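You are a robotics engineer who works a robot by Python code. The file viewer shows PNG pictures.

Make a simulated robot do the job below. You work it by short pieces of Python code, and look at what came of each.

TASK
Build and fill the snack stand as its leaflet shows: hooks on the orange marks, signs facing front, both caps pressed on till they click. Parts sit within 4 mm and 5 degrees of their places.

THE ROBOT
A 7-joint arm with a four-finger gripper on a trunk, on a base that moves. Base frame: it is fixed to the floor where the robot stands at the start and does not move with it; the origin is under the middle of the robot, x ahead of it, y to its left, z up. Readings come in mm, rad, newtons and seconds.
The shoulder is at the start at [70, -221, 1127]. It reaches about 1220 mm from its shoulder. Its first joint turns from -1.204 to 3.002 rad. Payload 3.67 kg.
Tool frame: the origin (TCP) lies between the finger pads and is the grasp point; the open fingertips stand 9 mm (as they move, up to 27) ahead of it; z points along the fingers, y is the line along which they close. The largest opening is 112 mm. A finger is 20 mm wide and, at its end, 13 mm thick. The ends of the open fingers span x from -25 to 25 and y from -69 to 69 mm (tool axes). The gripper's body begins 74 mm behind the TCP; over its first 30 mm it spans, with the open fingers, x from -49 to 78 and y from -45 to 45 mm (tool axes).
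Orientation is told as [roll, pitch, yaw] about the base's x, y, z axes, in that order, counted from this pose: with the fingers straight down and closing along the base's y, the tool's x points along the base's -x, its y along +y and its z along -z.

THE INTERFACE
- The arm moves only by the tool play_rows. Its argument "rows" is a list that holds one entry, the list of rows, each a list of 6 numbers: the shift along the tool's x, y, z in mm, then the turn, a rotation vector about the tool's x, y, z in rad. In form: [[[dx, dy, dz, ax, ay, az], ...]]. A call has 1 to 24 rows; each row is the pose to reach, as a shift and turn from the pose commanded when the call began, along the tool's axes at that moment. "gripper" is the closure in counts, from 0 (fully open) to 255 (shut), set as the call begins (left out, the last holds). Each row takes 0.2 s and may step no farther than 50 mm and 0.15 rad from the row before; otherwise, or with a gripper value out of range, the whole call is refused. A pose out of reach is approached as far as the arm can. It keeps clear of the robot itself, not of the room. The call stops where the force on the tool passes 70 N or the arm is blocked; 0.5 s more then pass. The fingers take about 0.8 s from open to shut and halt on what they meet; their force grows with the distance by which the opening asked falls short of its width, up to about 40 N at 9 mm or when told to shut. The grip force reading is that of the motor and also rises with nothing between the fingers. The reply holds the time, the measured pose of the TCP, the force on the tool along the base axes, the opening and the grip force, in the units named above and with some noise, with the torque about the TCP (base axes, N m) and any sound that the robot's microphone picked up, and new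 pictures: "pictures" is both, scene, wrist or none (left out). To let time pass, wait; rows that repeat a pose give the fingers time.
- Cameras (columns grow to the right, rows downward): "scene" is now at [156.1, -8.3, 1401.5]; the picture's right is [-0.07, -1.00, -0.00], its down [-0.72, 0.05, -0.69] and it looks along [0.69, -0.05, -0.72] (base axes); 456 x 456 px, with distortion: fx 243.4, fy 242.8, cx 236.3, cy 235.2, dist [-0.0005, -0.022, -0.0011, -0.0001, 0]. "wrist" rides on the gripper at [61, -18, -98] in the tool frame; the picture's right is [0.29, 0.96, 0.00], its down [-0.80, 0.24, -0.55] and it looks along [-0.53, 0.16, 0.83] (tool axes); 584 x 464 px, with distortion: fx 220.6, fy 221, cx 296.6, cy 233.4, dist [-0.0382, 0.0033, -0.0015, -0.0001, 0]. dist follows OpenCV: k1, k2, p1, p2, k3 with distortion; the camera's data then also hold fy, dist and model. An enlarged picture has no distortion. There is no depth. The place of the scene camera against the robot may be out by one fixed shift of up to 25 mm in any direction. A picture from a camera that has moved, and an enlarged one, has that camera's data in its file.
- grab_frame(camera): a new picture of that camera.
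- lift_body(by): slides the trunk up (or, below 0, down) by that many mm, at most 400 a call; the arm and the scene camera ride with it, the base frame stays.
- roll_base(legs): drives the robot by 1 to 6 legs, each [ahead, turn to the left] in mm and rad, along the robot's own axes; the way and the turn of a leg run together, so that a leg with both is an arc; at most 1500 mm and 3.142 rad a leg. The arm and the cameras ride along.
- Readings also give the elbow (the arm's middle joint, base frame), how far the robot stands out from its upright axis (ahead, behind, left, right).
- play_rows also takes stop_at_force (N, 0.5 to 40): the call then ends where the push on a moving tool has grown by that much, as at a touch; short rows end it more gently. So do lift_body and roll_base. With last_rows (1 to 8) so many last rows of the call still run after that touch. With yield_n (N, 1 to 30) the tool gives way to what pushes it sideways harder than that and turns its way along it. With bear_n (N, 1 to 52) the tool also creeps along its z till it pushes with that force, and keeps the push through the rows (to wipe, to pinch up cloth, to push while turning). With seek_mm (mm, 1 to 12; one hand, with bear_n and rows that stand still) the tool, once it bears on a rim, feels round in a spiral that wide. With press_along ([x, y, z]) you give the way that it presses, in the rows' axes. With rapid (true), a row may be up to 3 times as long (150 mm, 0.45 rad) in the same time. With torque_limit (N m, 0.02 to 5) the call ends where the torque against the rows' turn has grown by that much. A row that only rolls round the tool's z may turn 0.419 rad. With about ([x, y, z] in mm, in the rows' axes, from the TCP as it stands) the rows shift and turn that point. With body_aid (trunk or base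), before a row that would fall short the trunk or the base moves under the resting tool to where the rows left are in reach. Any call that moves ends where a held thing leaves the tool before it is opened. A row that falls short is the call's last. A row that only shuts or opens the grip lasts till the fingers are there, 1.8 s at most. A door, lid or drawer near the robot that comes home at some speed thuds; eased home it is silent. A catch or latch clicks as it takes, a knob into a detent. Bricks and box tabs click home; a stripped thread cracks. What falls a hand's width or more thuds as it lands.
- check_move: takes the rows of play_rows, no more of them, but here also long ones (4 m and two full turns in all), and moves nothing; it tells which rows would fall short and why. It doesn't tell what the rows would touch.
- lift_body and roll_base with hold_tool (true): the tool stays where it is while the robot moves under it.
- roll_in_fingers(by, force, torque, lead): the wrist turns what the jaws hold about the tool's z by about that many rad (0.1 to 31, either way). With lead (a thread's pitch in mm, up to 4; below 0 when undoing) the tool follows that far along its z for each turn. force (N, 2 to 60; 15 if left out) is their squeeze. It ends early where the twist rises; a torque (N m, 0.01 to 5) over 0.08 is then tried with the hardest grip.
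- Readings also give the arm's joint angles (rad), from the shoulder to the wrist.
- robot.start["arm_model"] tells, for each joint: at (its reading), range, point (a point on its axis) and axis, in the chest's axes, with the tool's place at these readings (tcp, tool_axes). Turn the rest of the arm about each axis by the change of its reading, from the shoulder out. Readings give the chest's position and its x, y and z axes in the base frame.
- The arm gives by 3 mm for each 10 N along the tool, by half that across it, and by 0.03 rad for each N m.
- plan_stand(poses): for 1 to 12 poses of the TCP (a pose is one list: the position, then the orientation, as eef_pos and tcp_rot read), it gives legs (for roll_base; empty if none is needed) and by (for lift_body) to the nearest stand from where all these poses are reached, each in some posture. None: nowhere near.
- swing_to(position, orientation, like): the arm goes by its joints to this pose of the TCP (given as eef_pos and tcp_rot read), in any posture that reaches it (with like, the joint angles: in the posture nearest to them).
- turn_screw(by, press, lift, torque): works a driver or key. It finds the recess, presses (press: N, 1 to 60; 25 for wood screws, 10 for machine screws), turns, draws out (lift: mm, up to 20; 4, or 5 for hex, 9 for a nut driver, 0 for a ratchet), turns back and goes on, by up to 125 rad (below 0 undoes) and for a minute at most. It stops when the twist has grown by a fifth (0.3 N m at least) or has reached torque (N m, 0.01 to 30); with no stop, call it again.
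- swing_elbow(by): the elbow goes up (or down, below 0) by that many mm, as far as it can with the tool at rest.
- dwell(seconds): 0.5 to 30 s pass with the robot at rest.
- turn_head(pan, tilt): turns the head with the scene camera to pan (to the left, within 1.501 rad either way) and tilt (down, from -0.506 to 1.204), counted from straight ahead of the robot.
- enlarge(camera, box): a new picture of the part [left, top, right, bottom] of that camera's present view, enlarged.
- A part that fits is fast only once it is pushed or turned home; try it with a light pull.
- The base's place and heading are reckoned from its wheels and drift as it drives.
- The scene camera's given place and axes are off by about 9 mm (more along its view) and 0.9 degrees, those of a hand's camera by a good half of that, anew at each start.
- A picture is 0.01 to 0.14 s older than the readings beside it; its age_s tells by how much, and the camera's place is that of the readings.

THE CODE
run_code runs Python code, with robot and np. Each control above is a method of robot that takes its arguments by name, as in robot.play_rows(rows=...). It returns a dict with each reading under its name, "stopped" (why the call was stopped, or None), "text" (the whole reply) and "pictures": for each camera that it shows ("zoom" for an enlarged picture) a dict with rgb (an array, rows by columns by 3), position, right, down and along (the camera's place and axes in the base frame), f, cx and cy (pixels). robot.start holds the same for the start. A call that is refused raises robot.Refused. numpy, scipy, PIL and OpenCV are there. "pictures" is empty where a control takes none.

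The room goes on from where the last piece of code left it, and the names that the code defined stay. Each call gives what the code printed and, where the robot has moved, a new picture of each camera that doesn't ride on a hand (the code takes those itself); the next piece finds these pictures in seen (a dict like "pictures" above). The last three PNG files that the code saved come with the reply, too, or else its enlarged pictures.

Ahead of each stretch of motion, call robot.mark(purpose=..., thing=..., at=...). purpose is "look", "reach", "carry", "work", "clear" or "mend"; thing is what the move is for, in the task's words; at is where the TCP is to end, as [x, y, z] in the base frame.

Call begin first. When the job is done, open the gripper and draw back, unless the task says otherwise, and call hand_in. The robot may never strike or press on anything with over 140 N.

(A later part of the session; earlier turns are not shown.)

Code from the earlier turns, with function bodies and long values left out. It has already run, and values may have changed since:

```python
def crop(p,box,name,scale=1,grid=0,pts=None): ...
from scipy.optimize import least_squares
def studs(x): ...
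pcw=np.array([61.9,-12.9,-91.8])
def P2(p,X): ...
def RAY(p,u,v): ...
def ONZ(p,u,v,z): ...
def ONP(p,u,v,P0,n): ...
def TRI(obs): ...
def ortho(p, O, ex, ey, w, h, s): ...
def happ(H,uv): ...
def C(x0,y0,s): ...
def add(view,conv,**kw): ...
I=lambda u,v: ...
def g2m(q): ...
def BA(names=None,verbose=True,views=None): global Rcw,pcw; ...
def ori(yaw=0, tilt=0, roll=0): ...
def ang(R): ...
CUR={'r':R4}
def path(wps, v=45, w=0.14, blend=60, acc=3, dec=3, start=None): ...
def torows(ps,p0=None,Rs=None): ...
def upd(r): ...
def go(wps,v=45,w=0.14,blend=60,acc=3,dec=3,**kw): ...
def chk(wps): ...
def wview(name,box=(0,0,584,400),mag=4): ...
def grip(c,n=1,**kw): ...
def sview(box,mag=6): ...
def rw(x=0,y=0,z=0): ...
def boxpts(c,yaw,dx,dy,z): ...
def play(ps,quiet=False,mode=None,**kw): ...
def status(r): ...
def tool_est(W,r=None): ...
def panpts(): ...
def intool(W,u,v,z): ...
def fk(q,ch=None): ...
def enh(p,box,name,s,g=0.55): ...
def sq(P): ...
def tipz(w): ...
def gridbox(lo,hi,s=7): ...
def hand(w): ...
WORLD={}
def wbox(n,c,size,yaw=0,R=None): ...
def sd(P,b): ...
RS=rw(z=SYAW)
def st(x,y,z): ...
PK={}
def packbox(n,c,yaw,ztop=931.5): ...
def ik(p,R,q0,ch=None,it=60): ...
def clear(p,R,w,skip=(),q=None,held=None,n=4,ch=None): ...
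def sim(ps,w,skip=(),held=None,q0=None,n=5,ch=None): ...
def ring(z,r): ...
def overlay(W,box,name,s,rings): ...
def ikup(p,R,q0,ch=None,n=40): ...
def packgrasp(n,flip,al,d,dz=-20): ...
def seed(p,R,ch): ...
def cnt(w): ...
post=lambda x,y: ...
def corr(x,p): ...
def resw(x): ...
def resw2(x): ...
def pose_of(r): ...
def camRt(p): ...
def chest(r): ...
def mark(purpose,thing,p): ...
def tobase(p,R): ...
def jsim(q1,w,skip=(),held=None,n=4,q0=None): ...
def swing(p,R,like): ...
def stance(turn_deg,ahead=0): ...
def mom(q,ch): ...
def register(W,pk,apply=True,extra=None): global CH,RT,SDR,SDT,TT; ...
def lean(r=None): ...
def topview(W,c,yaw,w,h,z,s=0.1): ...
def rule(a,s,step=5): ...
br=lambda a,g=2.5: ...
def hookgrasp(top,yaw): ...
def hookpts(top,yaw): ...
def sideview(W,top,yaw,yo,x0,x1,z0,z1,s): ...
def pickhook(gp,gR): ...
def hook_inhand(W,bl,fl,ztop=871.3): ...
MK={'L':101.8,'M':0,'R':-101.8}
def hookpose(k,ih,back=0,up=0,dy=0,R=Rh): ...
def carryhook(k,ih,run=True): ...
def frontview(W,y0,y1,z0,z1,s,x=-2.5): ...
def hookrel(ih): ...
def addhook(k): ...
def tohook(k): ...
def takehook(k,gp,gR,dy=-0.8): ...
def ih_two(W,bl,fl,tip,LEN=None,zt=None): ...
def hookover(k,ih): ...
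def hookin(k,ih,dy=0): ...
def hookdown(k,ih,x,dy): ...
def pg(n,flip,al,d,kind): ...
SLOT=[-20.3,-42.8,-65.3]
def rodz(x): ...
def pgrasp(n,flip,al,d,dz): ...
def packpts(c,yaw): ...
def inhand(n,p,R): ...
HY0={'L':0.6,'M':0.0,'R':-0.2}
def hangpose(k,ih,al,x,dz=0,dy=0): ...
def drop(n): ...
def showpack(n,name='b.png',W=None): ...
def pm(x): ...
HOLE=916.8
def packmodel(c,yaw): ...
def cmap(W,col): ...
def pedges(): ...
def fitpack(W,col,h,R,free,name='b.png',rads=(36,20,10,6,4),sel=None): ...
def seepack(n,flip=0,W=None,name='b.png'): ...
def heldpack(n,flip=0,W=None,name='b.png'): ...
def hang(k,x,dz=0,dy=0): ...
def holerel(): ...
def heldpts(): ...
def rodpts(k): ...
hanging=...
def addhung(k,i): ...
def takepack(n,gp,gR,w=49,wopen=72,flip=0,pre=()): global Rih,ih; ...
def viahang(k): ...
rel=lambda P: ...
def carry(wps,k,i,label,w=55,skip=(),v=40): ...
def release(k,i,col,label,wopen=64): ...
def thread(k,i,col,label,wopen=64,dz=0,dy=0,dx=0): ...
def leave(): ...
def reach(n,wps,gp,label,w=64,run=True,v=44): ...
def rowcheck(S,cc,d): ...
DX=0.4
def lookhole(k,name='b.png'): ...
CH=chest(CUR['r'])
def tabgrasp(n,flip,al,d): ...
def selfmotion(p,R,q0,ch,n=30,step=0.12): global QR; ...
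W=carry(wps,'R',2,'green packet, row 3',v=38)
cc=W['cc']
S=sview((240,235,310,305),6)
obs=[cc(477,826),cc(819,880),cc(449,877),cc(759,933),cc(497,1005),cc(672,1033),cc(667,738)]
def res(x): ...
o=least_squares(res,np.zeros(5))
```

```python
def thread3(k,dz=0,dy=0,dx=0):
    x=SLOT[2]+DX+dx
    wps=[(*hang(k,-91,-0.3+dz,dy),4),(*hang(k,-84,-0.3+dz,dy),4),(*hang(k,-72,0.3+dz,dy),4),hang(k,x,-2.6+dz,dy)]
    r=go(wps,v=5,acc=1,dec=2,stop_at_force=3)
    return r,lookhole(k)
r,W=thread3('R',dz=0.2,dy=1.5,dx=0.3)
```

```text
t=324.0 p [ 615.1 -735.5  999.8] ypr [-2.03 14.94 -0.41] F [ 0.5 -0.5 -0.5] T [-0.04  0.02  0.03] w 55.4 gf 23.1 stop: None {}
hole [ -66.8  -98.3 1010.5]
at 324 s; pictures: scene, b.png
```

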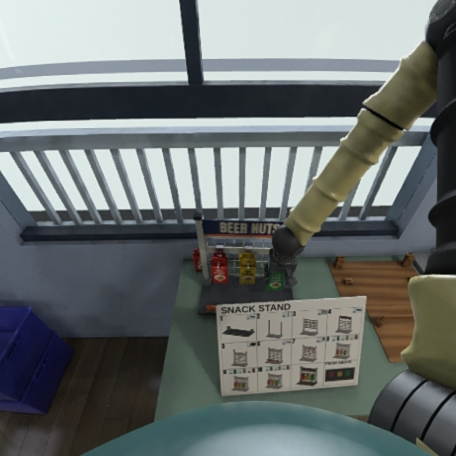

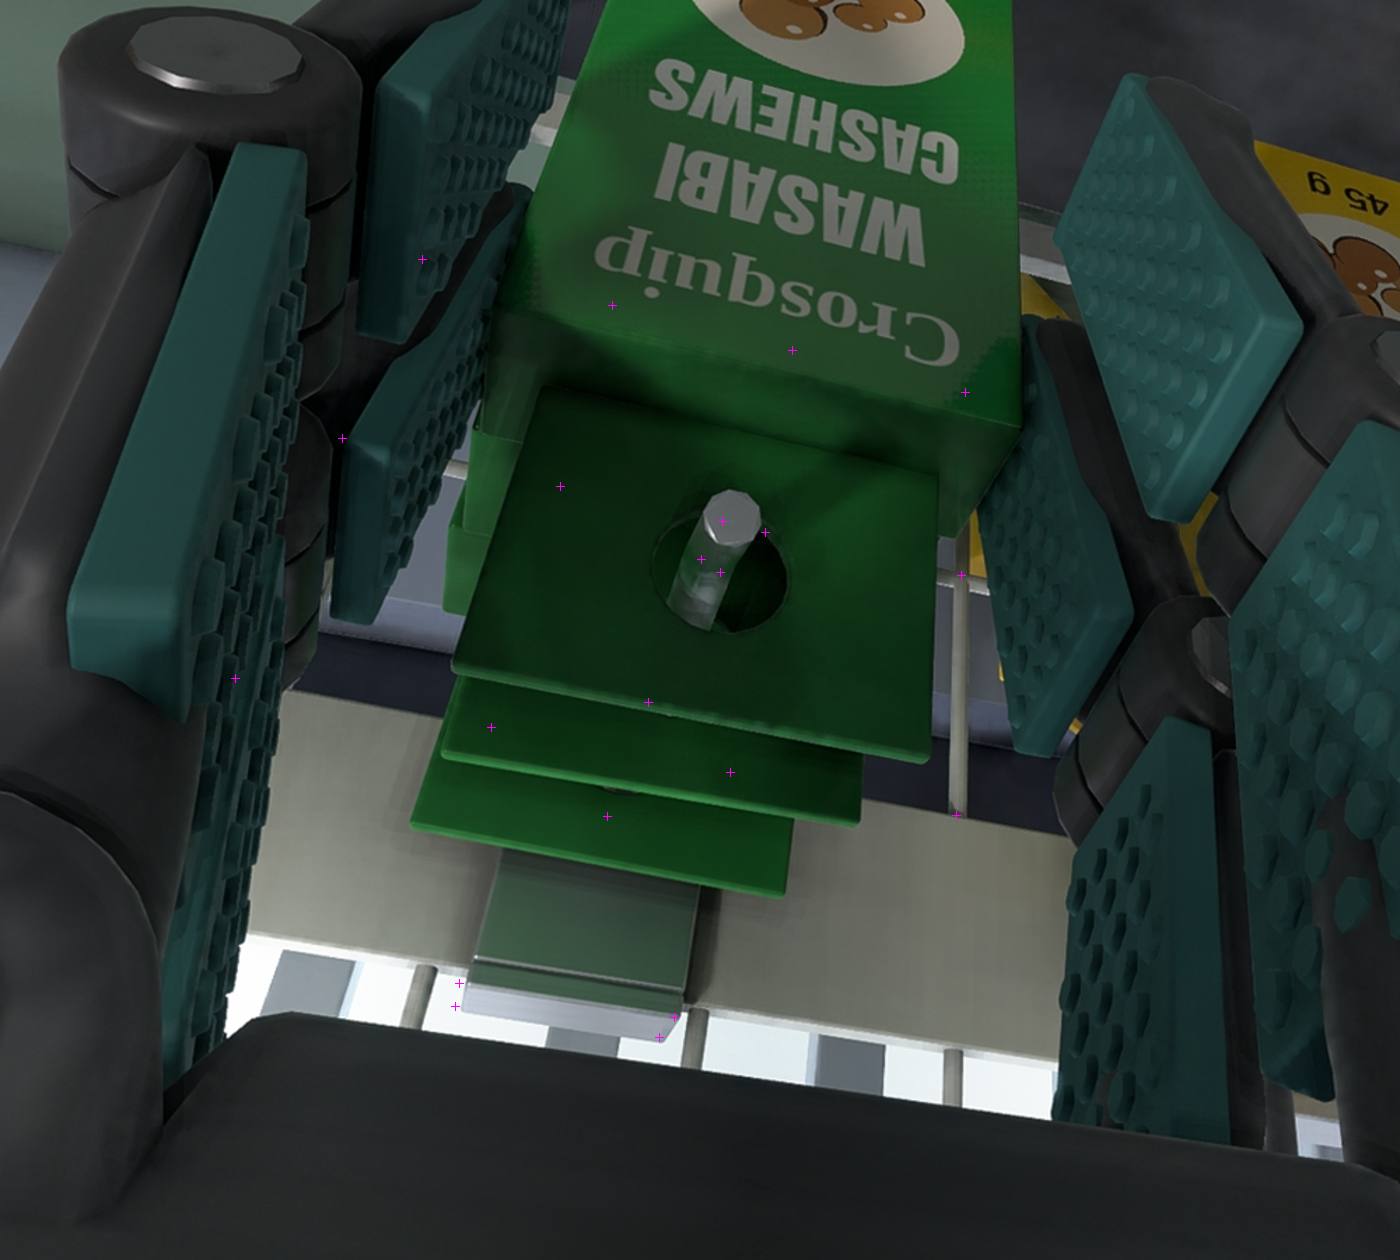

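```python
cc=W['cc']
cam=W['tp']+W['tR']@pcw
for nm,(a,b),z,wd in [('held',((452,668),(930,761)),1025.3,43.5),('tab row2',((441,757),(861,825)),1023.4,43.5),('tab row1',((411,826),(786,895)),1023.4,43.5),('hook top front',((464,983),(682,1018)),1035.7,26)]:
    A=ONZ(W,*cc(*a),z);B=ONZ(W,*cc(*b),z);w_=np.linalg.norm(A-B);m=(A+B)/2
    print(nm,rel(m).round(1),'width',w_.round(1),'by width',rel(cam+(m-cam)*wd/w_).round(1))
```

```text
held [ -66.5  -98.  1025.3] width 44.1 by width [ -67.9  -98.2 1025.9]
tab row2 [ -42.2  -98.4 1023.4] width 44.7 by width [ -45.8  -98.7 1024.8]
tab row1 [ -18.  -100.8 1023.4] width 45.4 by width [ -24.5 -101.2 1025.5]
hook top front [  -5.3 -100.  1035.7] width 26.5 by width [  -8.2 -100.2 1036.4]
at 324 s; pictures: none, as the robot has not moved
```

```python
release('R',2,'g','green packet, row 3')
```

```text
t=324.6 p [ 615.9 -735.7  999.5] ypr [-2.06 14.49 -0.45] F [-0.3 -0.1 -0.6] T [ 0.01 -0.05  0.01] w 63.9 gf 0.0 stop: None {'mean force': [-0.18, 0.02, -0.37]}
fit: 54/78 pts, med 0.15 px, >2px 0; shift [-3.1  1.8  0.3] ypr [-2.1  0.2 -1.6]
hangs at [ -68.1  -99.1 1007.9] rel ypr [ 0.   0.2 -1.6]
at 325 s; pictures: scene, a.png
```

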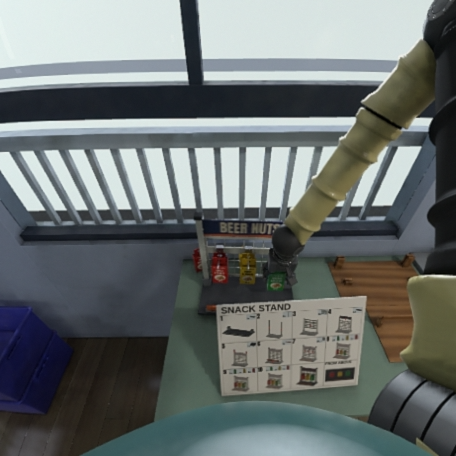

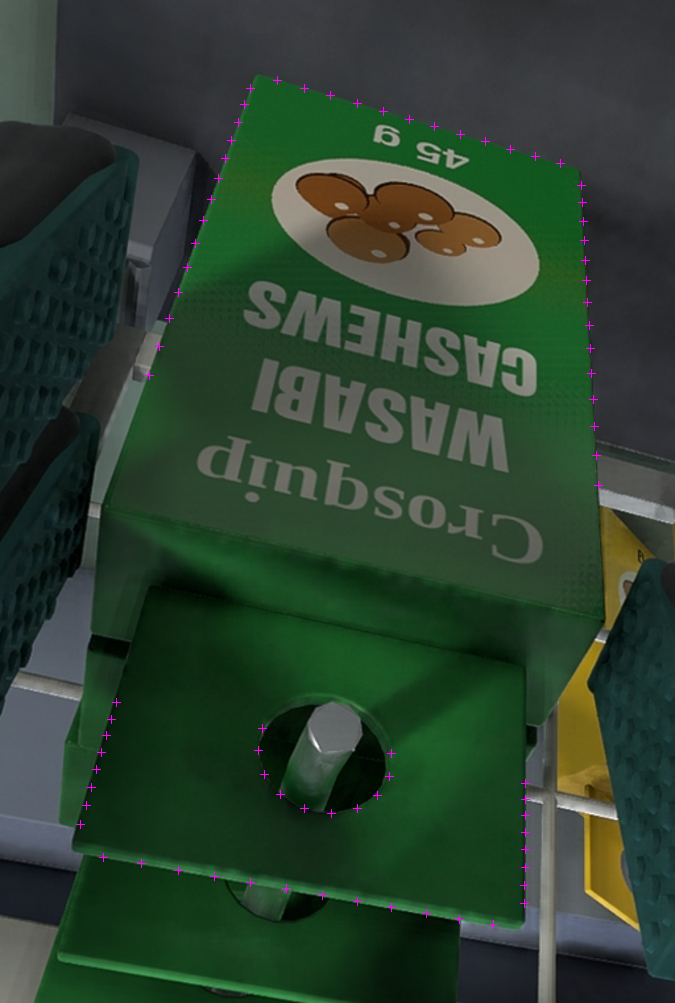

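```python
p0,Rc=CUR['p'].copy(),CUR['R'].copy()
tg=p0+RS@np.array([2.8,0,0.5])
mark('mend','green packet, row 3',tg)
r=grip(cnt(50))
r=go([(tg,Rc)],v=3,acc=1,dec=1,stop_at_force=4)
W=wview(None,(100,0,500,420));h,R=hanging(W,'R',2,'g')
```

```text
t=325.2 p [ 616.1 -735.4  999.4] ypr [-2.07 14.49 -0.43] F [-0.1 -0.1  0.9] T [ 0.   -0.01 -0.03] w 55.0 gf 17.1 stop: None {'mean force': [0.07, 0.13, 0.06]}
t=326.0 p [ 619.1 -735.6 1000.1] ypr [-2.09 14.45 -0.38] F [-0.5  0.2 -0.8] T [-0.    0.01  0.01] w 55.0 gf 17.0 stop: None {}
fit: 52/78 pts, med 0.09 px, >2px 1; shift [1.3 2.9 0.1] ypr [-2.2 -0.2 -0.9]
hangs at [ -63.7  -97.9 1007.8] rel ypr [-0.1 -0.2 -0.9]
at 326 s; pictures: scene, a.png
```

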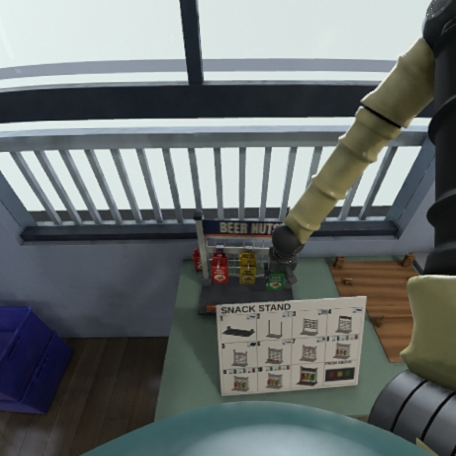

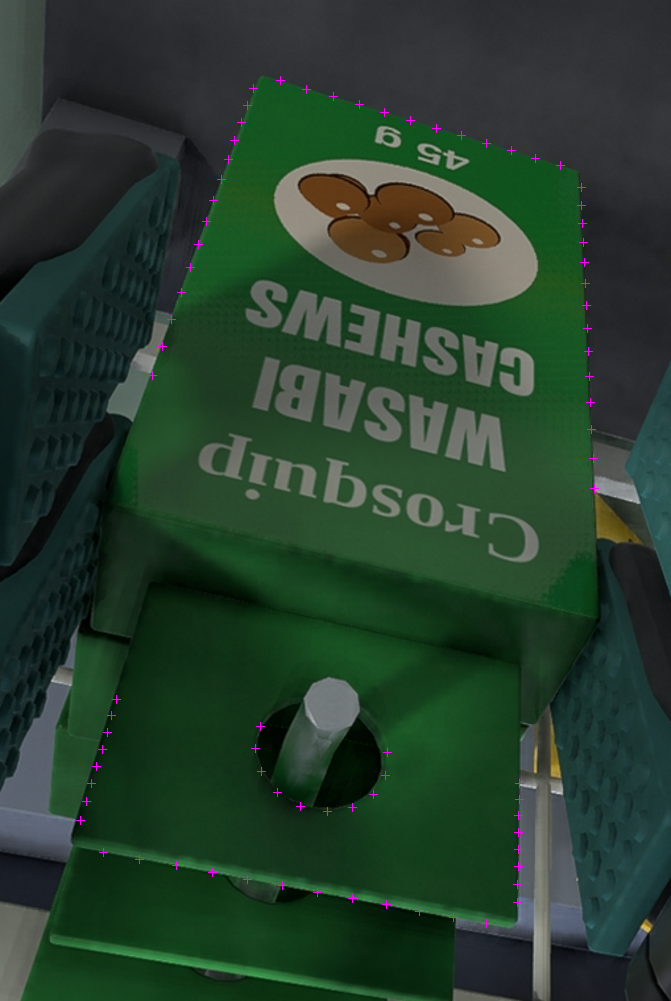

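```python
release('R',2,'g','green packet, row 3')
for al in (3,4):
    gp,gR=tabgrasp('y1',1,al,12);print(gp,ang(gR));print(clear(gp,gR,52,n=8))
for k in ['wall','sill','glass','beam','grid','postL','capL','base','y1','r1','leaflet']: print(k,WORLD[k])
```

```text
t=326.5 p [ 619.4 -737.   999.6] ypr [-2.07 14.48 -0.37] F [-0.7 -0.1  0.7] T [-0.01  0.02  0.05] w 64.6 gf 0.1 stop: None {'mean force': [0.29, -0.02, 0.02]}
fit: 51/78 pts, med 0.08 px, >2px 0; shift [-1.7  1.6 -1.6] ypr [-1.9  0.2 -1. ]
hangs at [ -66.7  -99.3 1006. ] rel ypr [ 0.2  0.2 -1. ]
[ 816.884 -643.108  928.602] [142.975   3.      0.   ]
[(2.1, 'finger', 'y1'), (4.5, 'finger', 'y1t'), (6.8, 'finger', 'wall'), (13.1, 'cam', 'glass'), (14.6, 'knuckle', 'y1t'), (19.3, 'knuckle', 'wall'), (31.0, 'knuckle', 'sill'), (36.8, 'finger', 'sill')]
[ 816.884 -643.108  928.486] [142.975   4.      0.   ]
[(2.1, 'finger', 'y1'), (4.5, 'finger', 'y1t'), (6.7, 'finger', 'wall'), (11.6, 'cam', 'glass'), (14.7, 'knuckle', 'y1t'), (18.7, 'knuckle', 'wall'), (30.6, 'knuckle', 'sill'), (36.6, 'finger', 'sill')]
wall (array([ 967., -640.,  460.]), array([ 100., 1500.,  460.]), array([[ 1.   , -0.025,  0.   ],
       [ 0.025,  1.   ,  0.   ],
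       [ 0.   ,  0.   ,  1.   ]]))
sill (array([ 998., -640.,  470.]), array([ 100., 1500.,  471.]), array([[ 1.   , -0.025,  0.   ],
       [ 0.025,  1.   ,  0.   ],
       [ 0.   ,  0.   ,  1.   ]]))
glass (array([1025., -640., 1000.]), array([ 100., 1500., 1000.]), array([[ 1.   , -0.025,  0.   ],
       [ 0.025,  1.   ,  0.   ],
       [ 0.   ,  0.   ,  1.   ]]))
beam (array([ 998., -640., 1500.]), array([ 100., 1500.,  125.]), array([[ 1.   , -0.025,  0.   ],
       [ 0.025,  1.   ,  0.   ],
       [ 0.   ,  0.   ,  1.   ]]))
grid (array([ 708.2, -640.3, 1012. ]), array([  3. , 161. , 145.5]), array([[ 0.999,  0.037,  0.   ],
       [-0.037,  0.999, -0.   ],
       [-0.   ,  0.   ,  1.   ]]))
postL (array([ 714.246, -475.411,  992.   ]), array([ 11.,  11., 181.]), array([[ 0.999,  0.037,  0.   ],
       [-0.037,  0.999, -0.   ],
       [-0.   ,  0.   ,  1.   ]]))
capL (array([ 714.8, -475. , 1172. ]), array([13.5, 13.5,  8. ]), array([[ 0.999,  0.037,  0.   ],
       [-0.037,  0.999, -0.   ],
       [-0.   ,  0.   ,  1.   ]]))
base (array([ 658.234, -638.468,  806.   ]), array([ 90. , 189. ,   5.5]), array([[ 0.999,  0.037,  0.   ],
       [-0.037,  0.999, -0.   ],
       [-0.   ,  0.   ,  1.   ]]))
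y1 (array([ 807.304, -635.882,  851.5  ]), array([10.5, 27.5, 50. ]), array([[ 0.798,  0.602,  0.   ],
       [-0.602,  0.798, -0.   ],
       [-0.   ,  0.   ,  1.   ]]))
r1 (array([ 802.821, -439.682,  851.5  ]), array([10.5, 27.5, 50. ]), array([[ 0.873, -0.487,  0.   ],
       [ 0.487,  0.873,  0.   ],
       [ 0.   ,  0.   ,  1.   ]]))
leaflet (array([ 398.792, -756.915,  934.191]), array([  2.5  , 209.963, 149.864]), array([[ 0.864, -0.071,  0.499],
       [ 0.063,  0.997,  0.033],
       [-0.5  ,  0.002,  0.866]]))
at 327 s; pictures: scene, a.png
```

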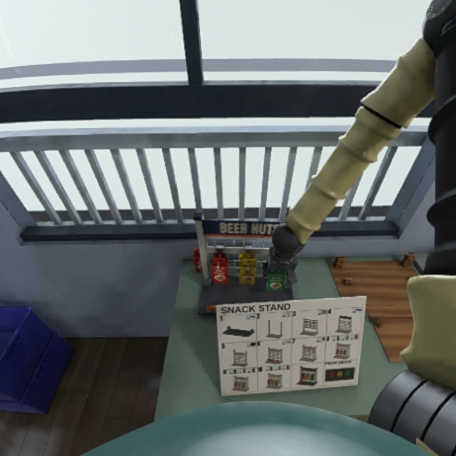

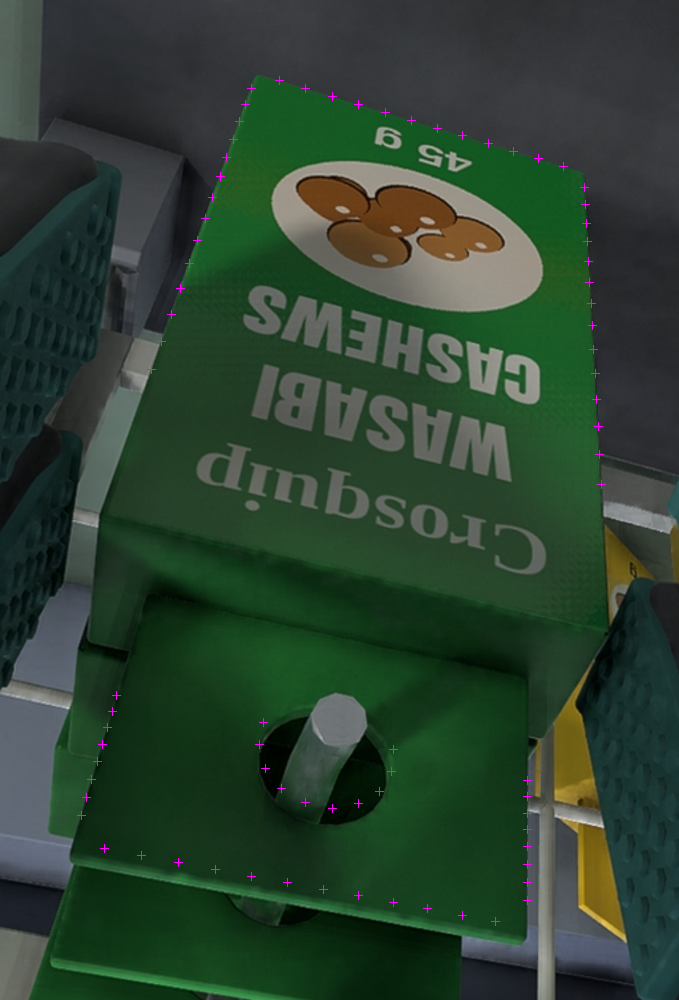

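```python
print([ (j['range']) for j in robot.start['arm_model']['joints']] if 'joints' in robot.start['arm_model'] else robot.start['arm_model'].keys())
qn=np.array(CUR['r']['joint angles'])
for n in('y1','r1'):
  for flip in (0,):
    for al in (-10,-6,-3,0,3):
      for d in (12,-12):
        gp,gR=tabgrasp(n,flip,al,d);q,e=ik(gp,gR,qn,None)
        cl=[c for c in clear(gp,gR,52,skip=(n,n+'t'),q=q,n=4)]
        print(n,flip,al,d,q.round(2),'e%.1f'%e,cl)
```

```text
dict_keys(['at', 'range', 'point', 'axis', 'slides', 'tcp', 'tool_axes'])
y1 0 -10 12 [ 1.94  0.61  0.38  1.54  2.38  0.69 -1.81] e0.1 [(11.6, 'cam', 'grid'), (25.9, 'finger', 'wall'), (26.7, 'knuckle', 'wall'), (33.6, 'cam', 'hookM')]
y1 0 -10 -12 [ 1.91  0.64  0.42  1.49  2.35  0.74 -1.83] e0.0 [(7.4, 'finger', 'wall'), (16.6, 'knuckle', 'wall'), (28.7, 'knuckle', 'sill'), (31.3, 'cam', 'grid')]
y1 0 -6 12 [ 1.97  0.54  0.31  1.57  2.36  0.62 -1.75] e0.0 [(4.5, 'cam', 'grid'), (25.7, 'finger', 'wall'), (28.4, 'knuckle', 'wall'), (29.6, 'cam', 'hookM')]
y1 0 -6 -12 [ 1.96  0.55  0.29  1.53  2.42  0.64 -1.82] e0.0 [(7.0, 'finger', 'wall'), (18.5, 'knuckle', 'wall'), (24.2, 'cam', 'grid'), (30.0, 'knuckle', 'sill')]
y1 0 -3 12 [ 1.97  0.54  0.31  1.6   2.25  0.61 -1.64] e0.0 [(-0.6, 'cam', 'grid'), (25.4, 'finger', 'wall'), (27.5, 'cam', 'hookM'), (29.7, 'knuckle', 'wall')]
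y1 0 -3 -12 [ 1.97  0.55  0.3   1.55  2.29  0.63 -1.71] e0.0 [(6.8, 'finger', 'wall'), (19.1, 'cam', 'grid'), (19.8, 'knuckle', 'wall'), (31.1, 'knuckle', 'sill')]
y1 0 0 12 [ 1.98  0.53  0.3   1.62  2.16  0.59 -1.54] e0.0 [(-2.4, 'cam', 'grid'), (24.9, 'cam', 'pM0t'), (25.1, 'finger', 'wall'), (26.7, 'cam', 'hookM')]
y1 0 0 -12 [ 1.97  0.54  0.3   1.57  2.19  0.61 -1.61] e0.0 [(6.3, 'finger', 'wall'), (14.1, 'cam', 'grid'), (21.1, 'knuckle', 'wall'), (31.9, 'cam', 'hookM')]
y1 0 3 12 [ 1.99  0.49  0.28  1.64  2.08  0.56 -1.46] e0.0 [(-2.8, 'cam', 'grid'), (20.3, 'cam', 'pM0t'), (24.1, 'finger', 'wall'), (24.4, 'forearm', 'grid')]
y1 0 3 -12 [ 1.98  0.52  0.28  1.59  2.12  0.58 -1.52] e0.0 [(5.3, 'finger', 'wall'), (9.4, 'cam', 'grid'), (22.3, 'knuckle', 'wall'), (28.0, 'cam', 'hookM')]
r1 0 -10 12 [ 1.83 -0.38 -0.48  1.31  0.77 -0.91 -0.5 ] e0.0 [(11.7, 'cam', 'postL'), (16.0, 'forearm', 'capL'), (19.3, 'cam', 'grid'), (23.3, 'forearm', 'postL')]
r1 0 -10 -12 [ 1.8  -0.36 -0.5   1.23  0.74 -0.95 -0.45] e0.0 [(9.4, 'finger', 'wall'), (17.0, 'knuckle', 'wall'), (27.3, 'forearm', 'glass'), (27.9, 'body', 'glass')]
r1 0 -6 12 [ 1.85 -0.39 -0.48  1.37  0.84 -0.83 -0.56] e0.2 [(7.1, 'forearm', 'capL'), (7.9, 'cam', 'postL'), (11.8, 'cam', 'grid'), (14.3, 'forearm', 'postL')]
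r1 0 -6 -12 [ 1.81 -0.39 -0.52  1.29  0.84 -0.88 -0.53] e0.2 [(8.9, 'finger', 'wall'), (18.9, 'knuckle', 'wall'), (21.9, 'forearm', 'capL'), (24.4, 'cam', 'postL')]
r1 0 -3 12 [ 1.94 -0.12 -0.08  1.41  0.21 -0.6  -0.18] e0.0 [(4.3, 'forearm', 'capL'), (5.9, 'cam', 'postL'), (6.5, 'cam', 'grid'), (11.2, 'forearm', 'postL')]
r1 0 -3 -12 [ 1.91 -0.11 -0.07  1.33  0.17 -0.65 -0.15] e0.0 [(8.7, 'finger', 'wall'), (19.0, 'cam', 'postL'), (20.3, 'forearm', 'capL'), (20.3, 'knuckle', 'wall')]
r1 0 0 12 [ 1.88 -0.39 -0.44  1.44  0.93 -0.69 -0.65] e0.5 [(-8.5, 'forearm', 'capL'), (-1.3, 'forearm', 'postL'), (1.3, 'cam', 'grid'), (4.4, 'cam', 'postL')]
r1 0 0 -12 [ 1.85 -0.39 -0.48  1.37  0.92 -0.74 -0.61] e1.0 [(7.9, 'forearm', 'capL'), (8.2, 'finger', 'wall'), (13.9, 'cam', 'postL'), (15.1, 'forearm', 'postL')]
r1 0 3 12 [ 1.9  -0.39 -0.42  1.48  0.99 -0.63 -0.72] e0.1 [(-17.1, 'forearm', 'capL'), (-10.1, 'forearm', 'postL'), (-2.4, 'cam', 'grid'), (2.8, 'cam', 'postL')]
r1 0 3 -12 [ 1.86 -0.39 -0.46  1.4   0.97 -0.68 -0.67] e0.2 [(0.0, 'forearm', 'capL'), (7.0, 'finger', 'wall'), (7.2, 'forearm', 'postL'), (10.0, 'cam', 'postL')]
at 327 s; pictures: none, as the robot has not moved
```

```python
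print(robot.start['arm_model']['range'])
def pred(n,flip,al,d):
    gp,gR=tabgrasp(n,flip,al,d);c,y=PK[n]
    return gR.T@(np.array([c[0],c[1],HOLE])-gp),gR.T@rw(z=y+180*flip)
for n,k in(('y1','M'),('r1','L')):
  for flip,al,d in((0,-12,10),(0,-10,10),(0,-10,12),(0,-8,10),(0,-6,10),(1,3,12)):
    ih,Rih=pred(n,flip,al,d);p,R=hang(k,-65,-3);q,e=ik(p,R,qn,None)
    gp,gR=tabgrasp(n,flip,al,d)
    print(n,flip,al,d,ih.round(1),q.round(2),clear(p,R,52,q=q,n=5),'|',clear(gp,gR,52,n=4))
```

```text
[[-1.15192, 2.96706], [-0.40143, 2.56563], [-2.56563, 2.56563], [0.03491, 2.51327], [-2.86234, 2.86234], [-2.00713, 2.00713], [-3.00197, 3.00197]]
y1 0 -12 10 [-12.4  -0.   10.2] [ 2.28  0.28  0.01  1.99  2.85  0.49 -2.6 ] [(-3.0, 'body', 'grid'), (2.0, 'finger', 'pM1'), (6.4, 'finger', 'pM1t'), (10.2, 'knuckle', 'pM1t'), (22.9, 'finger', 'hookM')] | [(-1.3, 'finger', 'y1'), (4.5, 'finger', 'y1t'), (13.4, 'knuckle', 'y1t'), (16.9, 'cam', 'grid')]
y1 0 -10 10 [-12.   -0.   10.6] [ 2.28  0.26 -0.    2.01  2.85  0.44 -2.6 ] [(1.2, 'body', 'grid'), (1.3, 'finger', 'pM1'), (6.8, 'finger', 'pM1t'), (10.9, 'knuckle', 'pM1t'), (22.9, 'finger', 'hookM')] | [(-0.5, 'finger', 'y1'), (4.5, 'finger', 'y1t'), (13.2, 'cam', 'grid'), (13.6, 'knuckle', 'y1t')]
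y1 0 -10 12 [-14.    0.   10.3] [ 2.29  0.26 -0.    2.01  2.85  0.44 -2.6 ] [(3.1, 'finger', 'pM1'), (3.2, 'body', 'grid'), (8.4, 'finger', 'pM1t'), (11.6, 'knuckle', 'pM1t'), (22.9, 'finger', 'hookM')] | [(-1.4, 'finger', 'y1'), (4.5, 'finger', 'y1t'), (11.6, 'cam', 'grid'), (12.9, 'knuckle', 'y1t')]
y1 0 -8 10 [-11.6  -0.   11. ] [ 2.29  0.24 -0.01  2.03  2.85  0.4  -2.59] [(1.5, 'finger', 'pM1'), (5.4, 'body', 'grid'), (6.9, 'finger', 'pM1t'), (11.7, 'knuckle', 'pM1t'), (22.5, 'finger', 'pM0')] | [(-0.0, 'finger', 'y1'), (4.5, 'finger', 'y1t'), (9.7, 'cam', 'grid'), (13.8, 'knuckle', 'y1t')]
y1 0 -6 10 [-11.2  -0.   11.4] [ 2.3   0.25 -0.    2.05  2.74  0.36 -2.49] [(2.2, 'finger', 'pM1'), (7.0, 'finger', 'pM1t'), (9.7, 'body', 'grid'), (12.5, 'knuckle', 'pM1t'), (21.6, 'finger', 'pM0')] | [(0.5, 'finger', 'y1'), (4.5, 'finger', 'y1t'), (6.2, 'cam', 'grid'), (14.1, 'knuckle', 'y1t')]
y1 1 3 12 [-11.4   0.   12.4] [ 2.31  0.33  0.07  2.13  1.94  0.31 -1.72] [(5.3, 'finger', 'pM1'), (7.8, 'finger', 'pM1t'), (16.8, 'knuckle', 'pM1t'), (20.1, 'finger', 'pM0'), (22.9, 'finger', 'hookM')] | [(2.1, 'finger', 'y1'), (4.5, 'finger', 'y1t'), (6.8, 'finger', 'wall'), (13.1, 'cam', 'glass')]
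r1 0 -12 10 [-12.4  -0.   10.2] [ 2.11  0.52  0.47  1.9   2.21  0.76 -1.96] [(-3.0, 'body', 'grid'), (2.0, 'finger', 'pL1'), (6.2, 'finger', 'pL1t'), (9.8, 'body', 'postL'), (9.9, 'knuckle', 'pL1t')] | [(-1.3, 'finger', 'r1'), (4.5, 'finger', 'r1t'), (13.4, 'knuckle', 'r1t'), (16.8, 'cam', 'postL')]
r1 0 -10 10 [-12.   -0.   10.6] [ 2.1   0.54  0.49  1.92  2.12  0.77 -1.88] [(1.2, 'body', 'grid'), (1.3, 'finger', 'pL1'), (6.6, 'finger', 'pL1t'), (10.7, 'knuckle', 'pL1t'), (13.4, 'body', 'postL')] | [(-0.5, 'finger', 'r1'), (4.5, 'finger', 'r1t'), (13.2, 'cam', 'postL'), (13.6, 'knuckle', 'r1t')]
r1 0 -10 12 [-14.   -0.   10.3] [ 2.1   0.55  0.5   1.92  2.11  0.77 -1.87] [(3.1, 'finger', 'pL1'), (3.2, 'body', 'grid'), (8.2, 'finger', 'pL1t'), (11.3, 'knuckle', 'pL1t'), (15.2, 'body', 'postL')] | [(-1.4, 'finger', 'r1'), (4.5, 'finger', 'r1t'), (11.7, 'cam', 'postL'), (12.9, 'knuckle', 'r1t')]
r1 0 -8 10 [-11.6  -0.   11. ] [ 2.1   0.56  0.52  1.93  2.03  0.78 -1.81] [(1.5, 'finger', 'pL1'), (5.4, 'body', 'grid'), (6.7, 'finger', 'pL1t'), (11.5, 'knuckle', 'pL1t'), (17.3, 'body', 'postL')] | [(-0.0, 'finger', 'r1'), (4.5, 'finger', 'r1t'), (10.2, 'cam', 'postL'), (13.8, 'knuckle', 'r1t')]
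r1 0 -6 10 [-11.2  -0.   11.4] [ 2.12  0.53  0.48  1.95  2.01  0.73 -1.78] [(2.2, 'finger', 'pL1'), (6.7, 'finger', 'pL1t'), (9.7, 'body', 'grid'), (12.3, 'knuckle', 'pL1t'), (21.5, 'body', 'postL')] | [(0.5, 'finger', 'r1'), (4.5, 'finger', 'r1t'), (8.6, 'cam', 'postL'), (13.6, 'cam', 'grid')]
r1 1 3 12 [-11.4  -0.   12.4] [ 2.23  0.29  0.27  2.03  1.95  0.44 -1.62] [(5.3, 'finger', 'pL1'), (7.6, 'finger', 'pL1t'), (16.6, 'knuckle', 'pL1t'), (20.1, 'finger', 'pL0'), (22.5, 'finger', 'hookL')] | [(2.1, 'finger', 'r1'), (4.5, 'finger', 'r1t'), (8.6, 'finger', 'wall'), (14.6, 'knuckle', 'r1t')]
at 327 s; pictures: none, as the robot has not moved
```

```python
p0,Rc=CUR['p'].copy(),CUR['R'].copy()
A=lambda *a:np.array(a,float)
leg1=[(p0+[-14,0,45],Rc,20),(p0+[-45,25,80],ori(-6,12),30),(A(580,-560,1090),ori(-30,8),60),(A(615,-420,1090),ori(-62,4),60),(A(700,-362,1088),ori(-95,3),50),(A(795,-385,1085),ori(-128,3),50),(A(812,-455,1080),ori(-151,3))]
ps1=path(leg1,v=46,w=0.147,acc=2,dec=3);q=sim(ps1[2:],52,n=8);print(len(ps1),mom(q,CH))
print(robot.check_move(rows=[torows(ps1[:24])])['text'])
gp,gR=tabgrasp('y1',1,3,12)
leg2=[(A(810,-560,1060),ori(-190,3),50),(gp+[-4,8,85],ori(-215,3),20),(gp+[-3,0,55],gR)]
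ps2=path(leg2,v=40,w=0.14,start=ps1[-1]);q2=sim(ps2,52,q0=q,n=8);print(mom(q2,CH))
ps3=path([(gp,gR)],v=15,start=ps2[-1]);q3=sim(ps3,52,q0=q2,n=8)
qq=qn.copy()
for p,R in ps1+ps2+ps3:
    qq,e=ik(p,R,qq,None);print(p.round(),qq.round(2),fk(qq,None)[2][3].round(),clear(p,R,52,q=qq,n=2))
```

```text
20 rows; ik err 0.2 q [2.14 0.17 0.24 1.46 2.72 0.79 0.23] [(26.9, 'cam', 'glass', 19), (33.5, 'body', 'capL', 18), (37.4, 'body', 'postL', 18), (45.7, 'knuckle', 'postL', 7), (46.3, 'finger', 'postL', 7), (46.4, 'finger', 'hookR', 0), (46.9, 'finger', 'hookM', 1), (46.9, 'knuckle', 'capL', 7)]
22 [548.699 244.214]
every row is in reach
11 rows; ik err 0.2 q [2.11 0.33 0.02 1.6  2.85 0.53 1.05] [(13.4, 'cam', 'glass', 4), (27.3, 'finger', 'y1t', 10), (33.4, 'body', 'capL', 0), (36.7, 'body', 'postL', 0), (38.5, 'finger', 'wall', 10), (44.4, 'finger', 'sill', 10), (45.8, 'body', 'grid', 2), (49.9, 'finger', 'postL', 1)]
[513.803 348.283]
6 rows; ik err 0.2 q [2.01 0.33 0.04 1.55 2.85 0.49 1.04] [(2.1, 'finger', 'y1', 5), (3.6, 'finger', 'y1t', 2), (6.8, 'finger', 'wall', 5), (13.1, 'cam', 'glass', 5), (14.6, 'knuckle', 'y1t', 5), (19.3, 'knuckle', 'wall', 5), (39.4, 'finger', 'sill', 2), (53.9, 'body', 'grid', 0)]
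[ 613. -737. 1021.] [ 2.39  0.58 -0.02  2.3   0.98  0.49 -1.  ] [ 524. -920. 1678.] [(2.6, 'finger', 'pR2t'), (6.7, 'finger', 'pR2')]
[ 594. -727. 1058.] [ 2.47  0.52 -0.04  2.36  1.09  0.45 -1.02] [ 498. -901. 1719.] [(22.2, 'finger', 'pR2t'), (24.2, 'finger', 'hookR')]
[ 576. -696. 1080.] [ 2.5   0.43  0.01  2.38  1.27  0.42 -1.01] [ 485. -860. 1744.] [(46.4, 'finger', 'hookR'), (48.8, 'finger', 'hookM')]
[ 577. -652. 1084.] [ 2.47  0.36  0.09  2.34  1.46  0.42 -0.97] [ 488. -817. 1747.] [(46.9, 'finger', 'hookM'), (63.3, 'finger', 'pR2t')]
[ 578. -608. 1087.] [ 2.44  0.31  0.18  2.29  1.65  0.46 -0.95] [ 492. -786. 1744.] [(55.4, 'finger', 'hookM'), (63.3, 'finger', 'hookL')]
[ 583. -564. 1089.] [ 2.4   0.28  0.26  2.22  1.8   0.51 -0.91] [ 499. -764. 1735.] [(48.9, 'finger', 'hookL'), (60.2, 'finger', 'pL1t')]
[ 589. -525. 1090.] [ 2.37  0.26  0.33  2.15  1.93  0.56 -0.85] [ 506. -745. 1725.] [(51.2, 'finger', 'hookL'), (55.8, 'finger', 'pL1t')]
[ 598. -489. 1090.] [ 2.33  0.23  0.38  2.08  2.03  0.59 -0.78] [ 512. -726. 1714.] [(54.6, 'knuckle', 'postL'), (55.8, 'body', 'capL')]
[ 608. -456. 1090.] [ 2.3   0.21  0.41  2.    2.12  0.63 -0.71] [ 518. -708. 1703.] [(45.9, 'body', 'capL'), (46.2, 'knuckle', 'postL')]
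[ 621. -429. 1090.] [ 2.27  0.18  0.44  1.93  2.2   0.66 -0.64] [ 522. -692. 1693.] [(42.0, 'body', 'capL'), (44.5, 'body', 'postL')]
[ 638. -408. 1089.] [ 2.24  0.16  0.45  1.85  2.27  0.69 -0.56] [ 526. -679. 1683.] [(35.2, 'body', 'capL'), (38.6, 'body', 'postL')]
[ 657. -391. 1089.] [ 2.22  0.15  0.45  1.78  2.33  0.71 -0.49] [ 530. -668. 1673.] [(34.5, 'body', 'capL'), (38.1, 'body', 'postL')]
[ 678. -379. 1088.] [ 2.2   0.13  0.44  1.71  2.38  0.74 -0.42] [ 533. -659. 1664.] [(39.1, 'body', 'capL'), (42.2, 'body', 'postL')]
[ 700. -372. 1088.] [ 2.18  0.12  0.43  1.65  2.44  0.76 -0.34] [ 537. -652. 1655.] [(43.4, 'body', 'capL'), (46.3, 'body', 'postL')]
[ 722. -370. 1087.] [ 2.16  0.12  0.41  1.59  2.49  0.78 -0.27] [ 541. -648. 1646.] [(43.9, 'body', 'capL'), (47.2, 'body', 'postL')]
[ 745. -373. 1087.] [ 2.14  0.12  0.39  1.53  2.53  0.8  -0.19] [ 545. -646. 1638.] [(44.5, 'body', 'capL'), (48.3, 'body', 'postL')]
[ 767. -380. 1086.] [ 2.13  0.12  0.37  1.48  2.58  0.82 -0.12] [ 549. -647. 1632.] [(45.3, 'body', 'capL'), (49.3, 'body', 'postL')]
[ 784. -392. 1085.] [ 2.12  0.13  0.34  1.45  2.62  0.82 -0.04] [ 552. -650. 1628.] [(44.4, 'body', 'capL'), (48.5, 'body', 'postL')]
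[ 797. -409. 1083.] [2.12 0.13 0.31 1.44 2.66 0.82 0.05] [ 554. -655. 1627.] [(41.3, 'body', 'capL'), (45.6, 'body', 'postL')]
[ 806. -431. 1082.] [2.13 0.15 0.27 1.45 2.69 0.81 0.14] [ 555. -663. 1629.] [(36.1, 'body', 'capL'), (40.3, 'body', 'postL')]
[ 810. -447. 1081.] [2.13 0.16 0.25 1.46 2.72 0.8  0.2 ] [ 556. -670. 1633.] [(31.4, 'cam', 'glass'), (33.5, 'body', 'capL')]
[ 812. -455. 1080.] [2.14 0.16 0.24 1.46 2.73 0.79 0.22] [ 556. -673. 1634.] [(26.9, 'cam', 'glass'), (33.9, 'body', 'capL')]
[ 812. -462. 1079.] [2.14 0.17 0.22 1.47 2.74 0.78 0.25] [ 555. -675. 1636.] [(24.8, 'cam', 'glass'), (33.4, 'body', 'capL')]
[ 812. -476. 1076.] [2.15 0.17 0.2  1.49 2.76 0.76 0.31] [ 555. -680. 1639.] [(21.1, 'cam', 'glass'), (33.7, 'body', 'capL')]
[ 811. -496. 1072.] [2.16 0.18 0.16 1.52 2.8  0.73 0.4 ] [ 554. -686. 1643.] [(16.9, 'cam', 'glass'), (35.1, 'body', 'capL')]
[ 811. -517. 1068.] [2.17 0.19 0.13 1.54 2.84 0.71 0.48] [ 553. -692. 1647.] [(14.3, 'cam', 'glass'), (38.4, 'body', 'capL')]
[ 811. -538. 1063.] [2.18 0.2  0.1  1.57 2.85 0.68 0.58] [ 554. -702. 1649.] [(13.4, 'cam', 'glass'), (47.2, 'body', 'capL')]
[ 811. -559. 1056.] [2.18 0.23 0.08 1.58 2.85 0.66 0.68] [ 557. -715. 1648.] [(13.9, 'cam', 'glass'), (49.4, 'body', 'grid')]
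[ 811. -581. 1046.] [2.18 0.25 0.06 1.6  2.85 0.63 0.79] [ 561. -729. 1645.] [(15.0, 'cam', 'glass'), (48.8, 'body', 'grid')]
[ 812. -604. 1033.] [2.17 0.28 0.04 1.61 2.85 0.6  0.89] [ 565. -742. 1639.] [(14.4, 'cam', 'glass'), (49.5, 'body', 'grid')]
[ 813. -627. 1017.] [2.16 0.31 0.03 1.62 2.85 0.57 0.99] [ 571. -755. 1630.] [(15.3, 'cam', 'glass'), (51.3, 'body', 'grid')]
[ 813. -640.  996.] [2.13 0.32 0.02 1.61 2.85 0.55 1.04] [ 579. -761. 1616.] [(16.1, 'cam', 'glass'), (39.6, 'finger', 'y1t')]
[ 814. -643.  984.] [2.11 0.33 0.02 1.6  2.85 0.53 1.05] [ 583. -761. 1607.] [(16.1, 'cam', 'glass'), (27.3, 'finger', 'y1t')]
[ 814. -643.  979.] [2.1  0.33 0.02 1.6  2.85 0.53 1.05] [ 585. -760. 1604.] [(15.8, 'cam', 'glass'), (22.8, 'finger', 'y1t')]
[ 815. -643.  970.] [2.08 0.33 0.02 1.59 2.85 0.52 1.05] [ 588. -759. 1596.] [(13.9, 'finger', 'y1t'), (15.3, 'cam', 'glass')]
[ 815. -643.  956.] [2.06 0.33 0.03 1.58 2.85 0.51 1.05] [ 593. -757. 1585.] [(3.6, 'finger', 'y1t'), (13.0, 'finger', 'wall')]
[ 816. -643.  942.] [2.03 0.33 0.03 1.57 2.85 0.5  1.05] [ 597. -755. 1574.] [(4.0, 'finger', 'y1t'), (8.0, 'finger', 'wall')]
[ 817. -643.  933.] [2.02 0.33 0.04 1.56 2.85 0.5  1.05] [ 600. -754. 1566.] [(4.3, 'finger', 'y1t'), (6.7, 'finger', 'y1')]
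[ 817. -643.  929.] [2.01 0.33 0.04 1.55 2.85 0.49 1.04] [ 601. -754. 1562.] [(2.1, 'finger', 'y1'), (4.5, 'finger', 'y1t')]
at 327 s; pictures: scene
```

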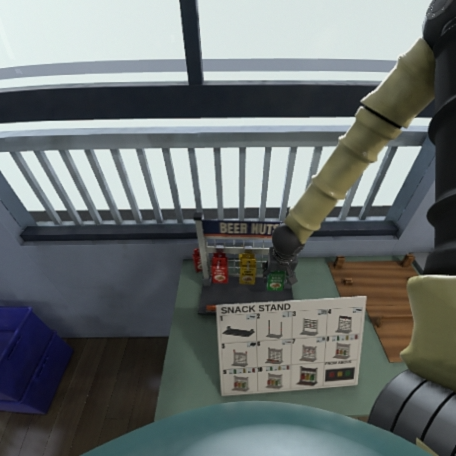

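```python
leg1=[(p0+[-14,0,45],Rc,20),(p0+[-45,25,80],ori(-6,12),30),(A(578,-560,1090),ori(-30,8),60),(A(610,-420,1090),ori(-62,4),60),(A(700,-358,1088),ori(-95,3),50),(A(793,-385,1085),ori(-128,3),50),(A(806,-450,1075),ori(-151,3))]
ps1=path(leg1,v=42,w=0.14,acc=2,dec=3);q=sim(ps1[2:],64,n=6);print(len(ps1))
t=robot.check_move(rows=[torows(ps1[:24])])['text'];print(t)
if t.startswith('every') and len(ps1)<=24:
    mark('reach','yellow packet, row 3',gp);r=play(ps1);print(r['joint angles'],lean(),r['elbow'] if 'elbow' in r else r.keys())
    W=wview('r1pass',(0,0,584,464),3);crop(W,(0,0,1752,1392),'a.png',0.8)
```

```text
21 rows; ik err 0.1 q [2.13 0.16 0.24 1.47 2.72 0.78 0.24] [(29.3, 'body', 'capL', 20), (32.7, 'cam', 'glass', 20), (33.2, 'body', 'postL', 20), (44.9, 'finger', 'hookR', 0), (46.5, 'knuckle', 'postL', 7), (47.7, 'body', 'grid', 20)]
23
every row is in reach
t=331.6 p [ 805.5 -449.7 1075.4] ypr [-150.87    3.01    0.15] F [-1.3 -0.6 -0.4] T [-0.06 -0.03  0.  ] w 64.6 gf 0.1 stop: None {}
[2.089, 0.283, 0.412, 1.475, 2.449, 0.853, 0.412] 0.01 [919.0, -113.2, 1607.7]
at 332 s; pictures: scene, a.png
```

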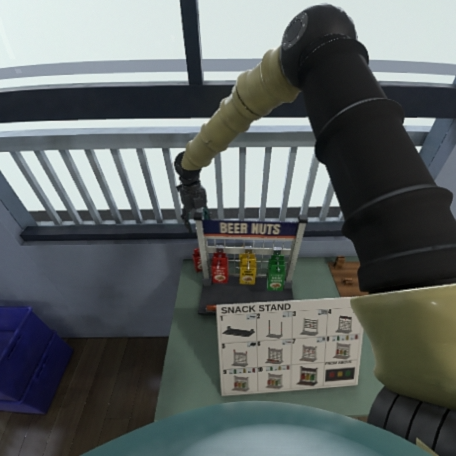

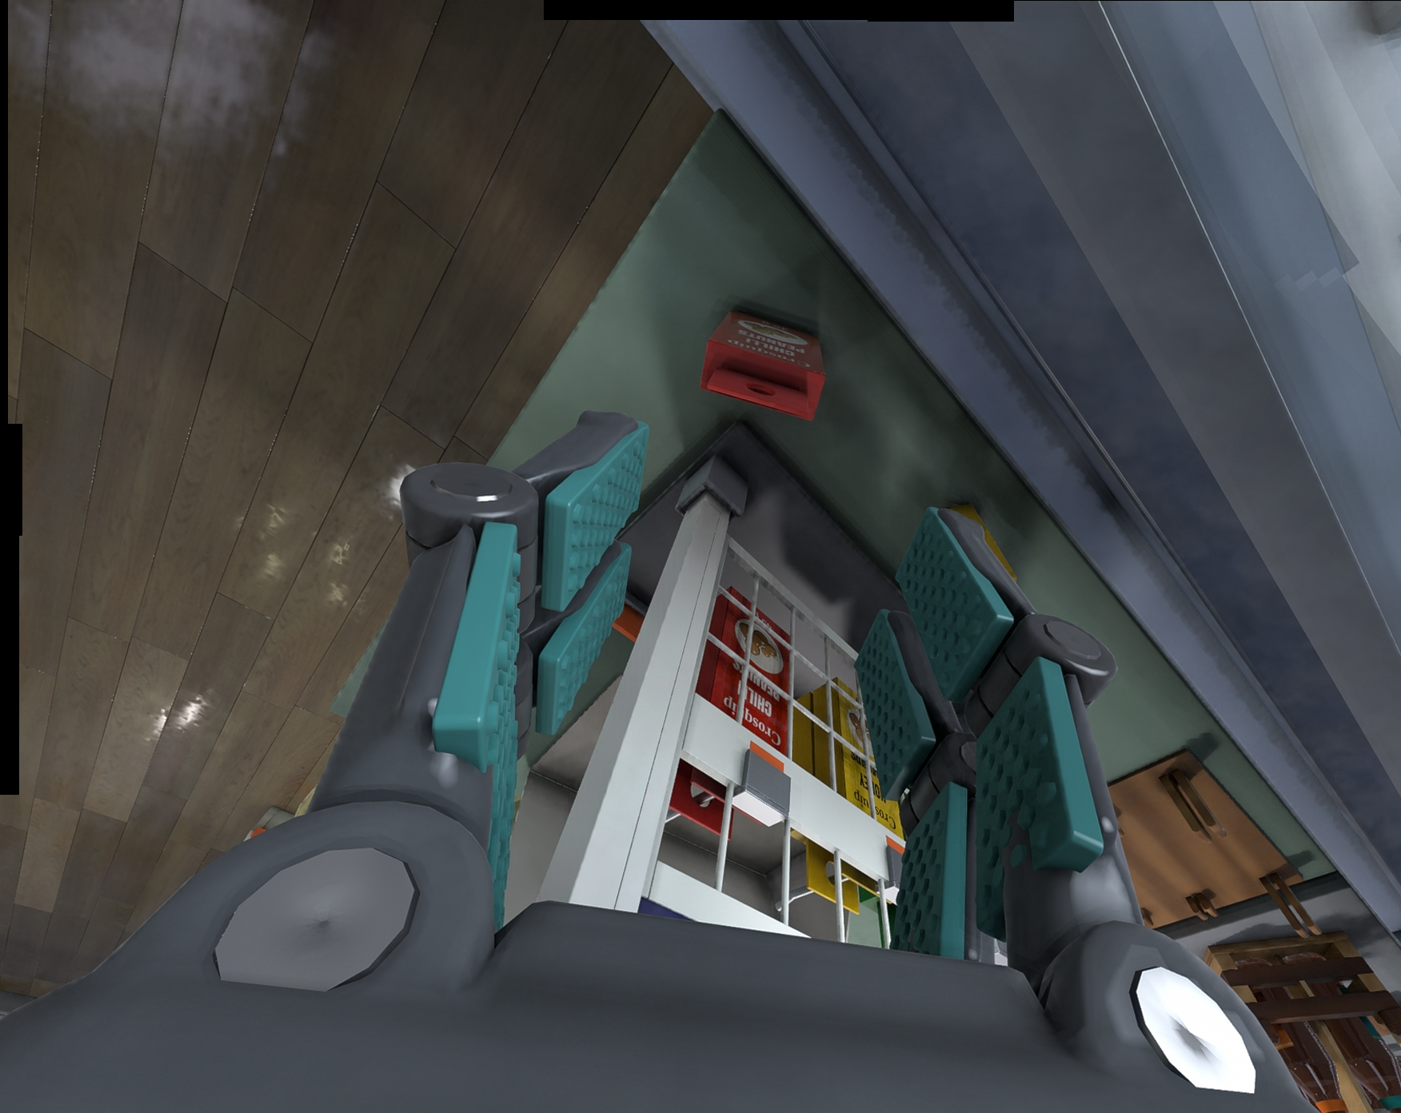

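```python
cam=W['tp']+W['tR']@pcw;print('cam',cam)
c8=C(0,0,0.8)
for nm,px,zs in [('table/wall',[(722,112),(900,335),(1100,585),(1335,870)],[801,]),
              ('ledge front?',[(690,20),(760,125),(900,310),(1100,555)],[880,915]),
              ('ledge 2',[(745,20),(800,130),(950,330),(1100,520)],[915,]),
              ('dark/grey border',[(945,25),(1100,300),(1300,640)],[915,940]),
              ('white line',[(1103,10),(1230,300),(1390,610)],[940,960])]:
    for z in zs: print(nm,z,[ONZ(W,*c8(*p),z).round(0)[:2].tolist() for p in px])
pts=[]
for X,z in((867,801),(867,919),(898,941),(925,941)):
    pts+=[np.array([X-0.025*(y+640),y,z]) for y in np.arange(-900,-300,25)]
crop(W,(700,0,1752,1200),'a.png',1.1,pts=P2(W,pts))
S=sview((205,235,295,295),6);crop(S,(0,0,540,360),'b.png',2.8)
```

```text
cam [ 857.466 -406.611 1164.673]
table/wall 801 [[861.0, -349.0], [863.0, -493.0], [868.0, -754.0], [887.0, -1399.0]]
ledge front? 880 [[870.0, -337.0], [868.0, -375.0], [869.0, -465.0], [876.0, -657.0]]
ledge front? 915 [[869.0, -346.0], [867.0, -379.0], [867.0, -458.0], [874.0, -626.0]]
ledge 2 915 [[881.0, -358.0], [876.0, -390.0], [878.0, -479.0], [883.0, -606.0]]
dark/grey border 915 [[927.0, -404.0], [928.0, -512.0], [934.0, -767.0]]
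dark/grey border 940 [[920.0, -404.0], [921.0, -502.0], [926.0, -731.0]]
white line 940 [[954.0, -433.0], [954.0, -535.0], [965.0, -740.0]]
white line 960 [[945.0, -431.0], [946.0, -523.0], [956.0, -711.0]]
at 332 s; pictures: a.png, b.png
```

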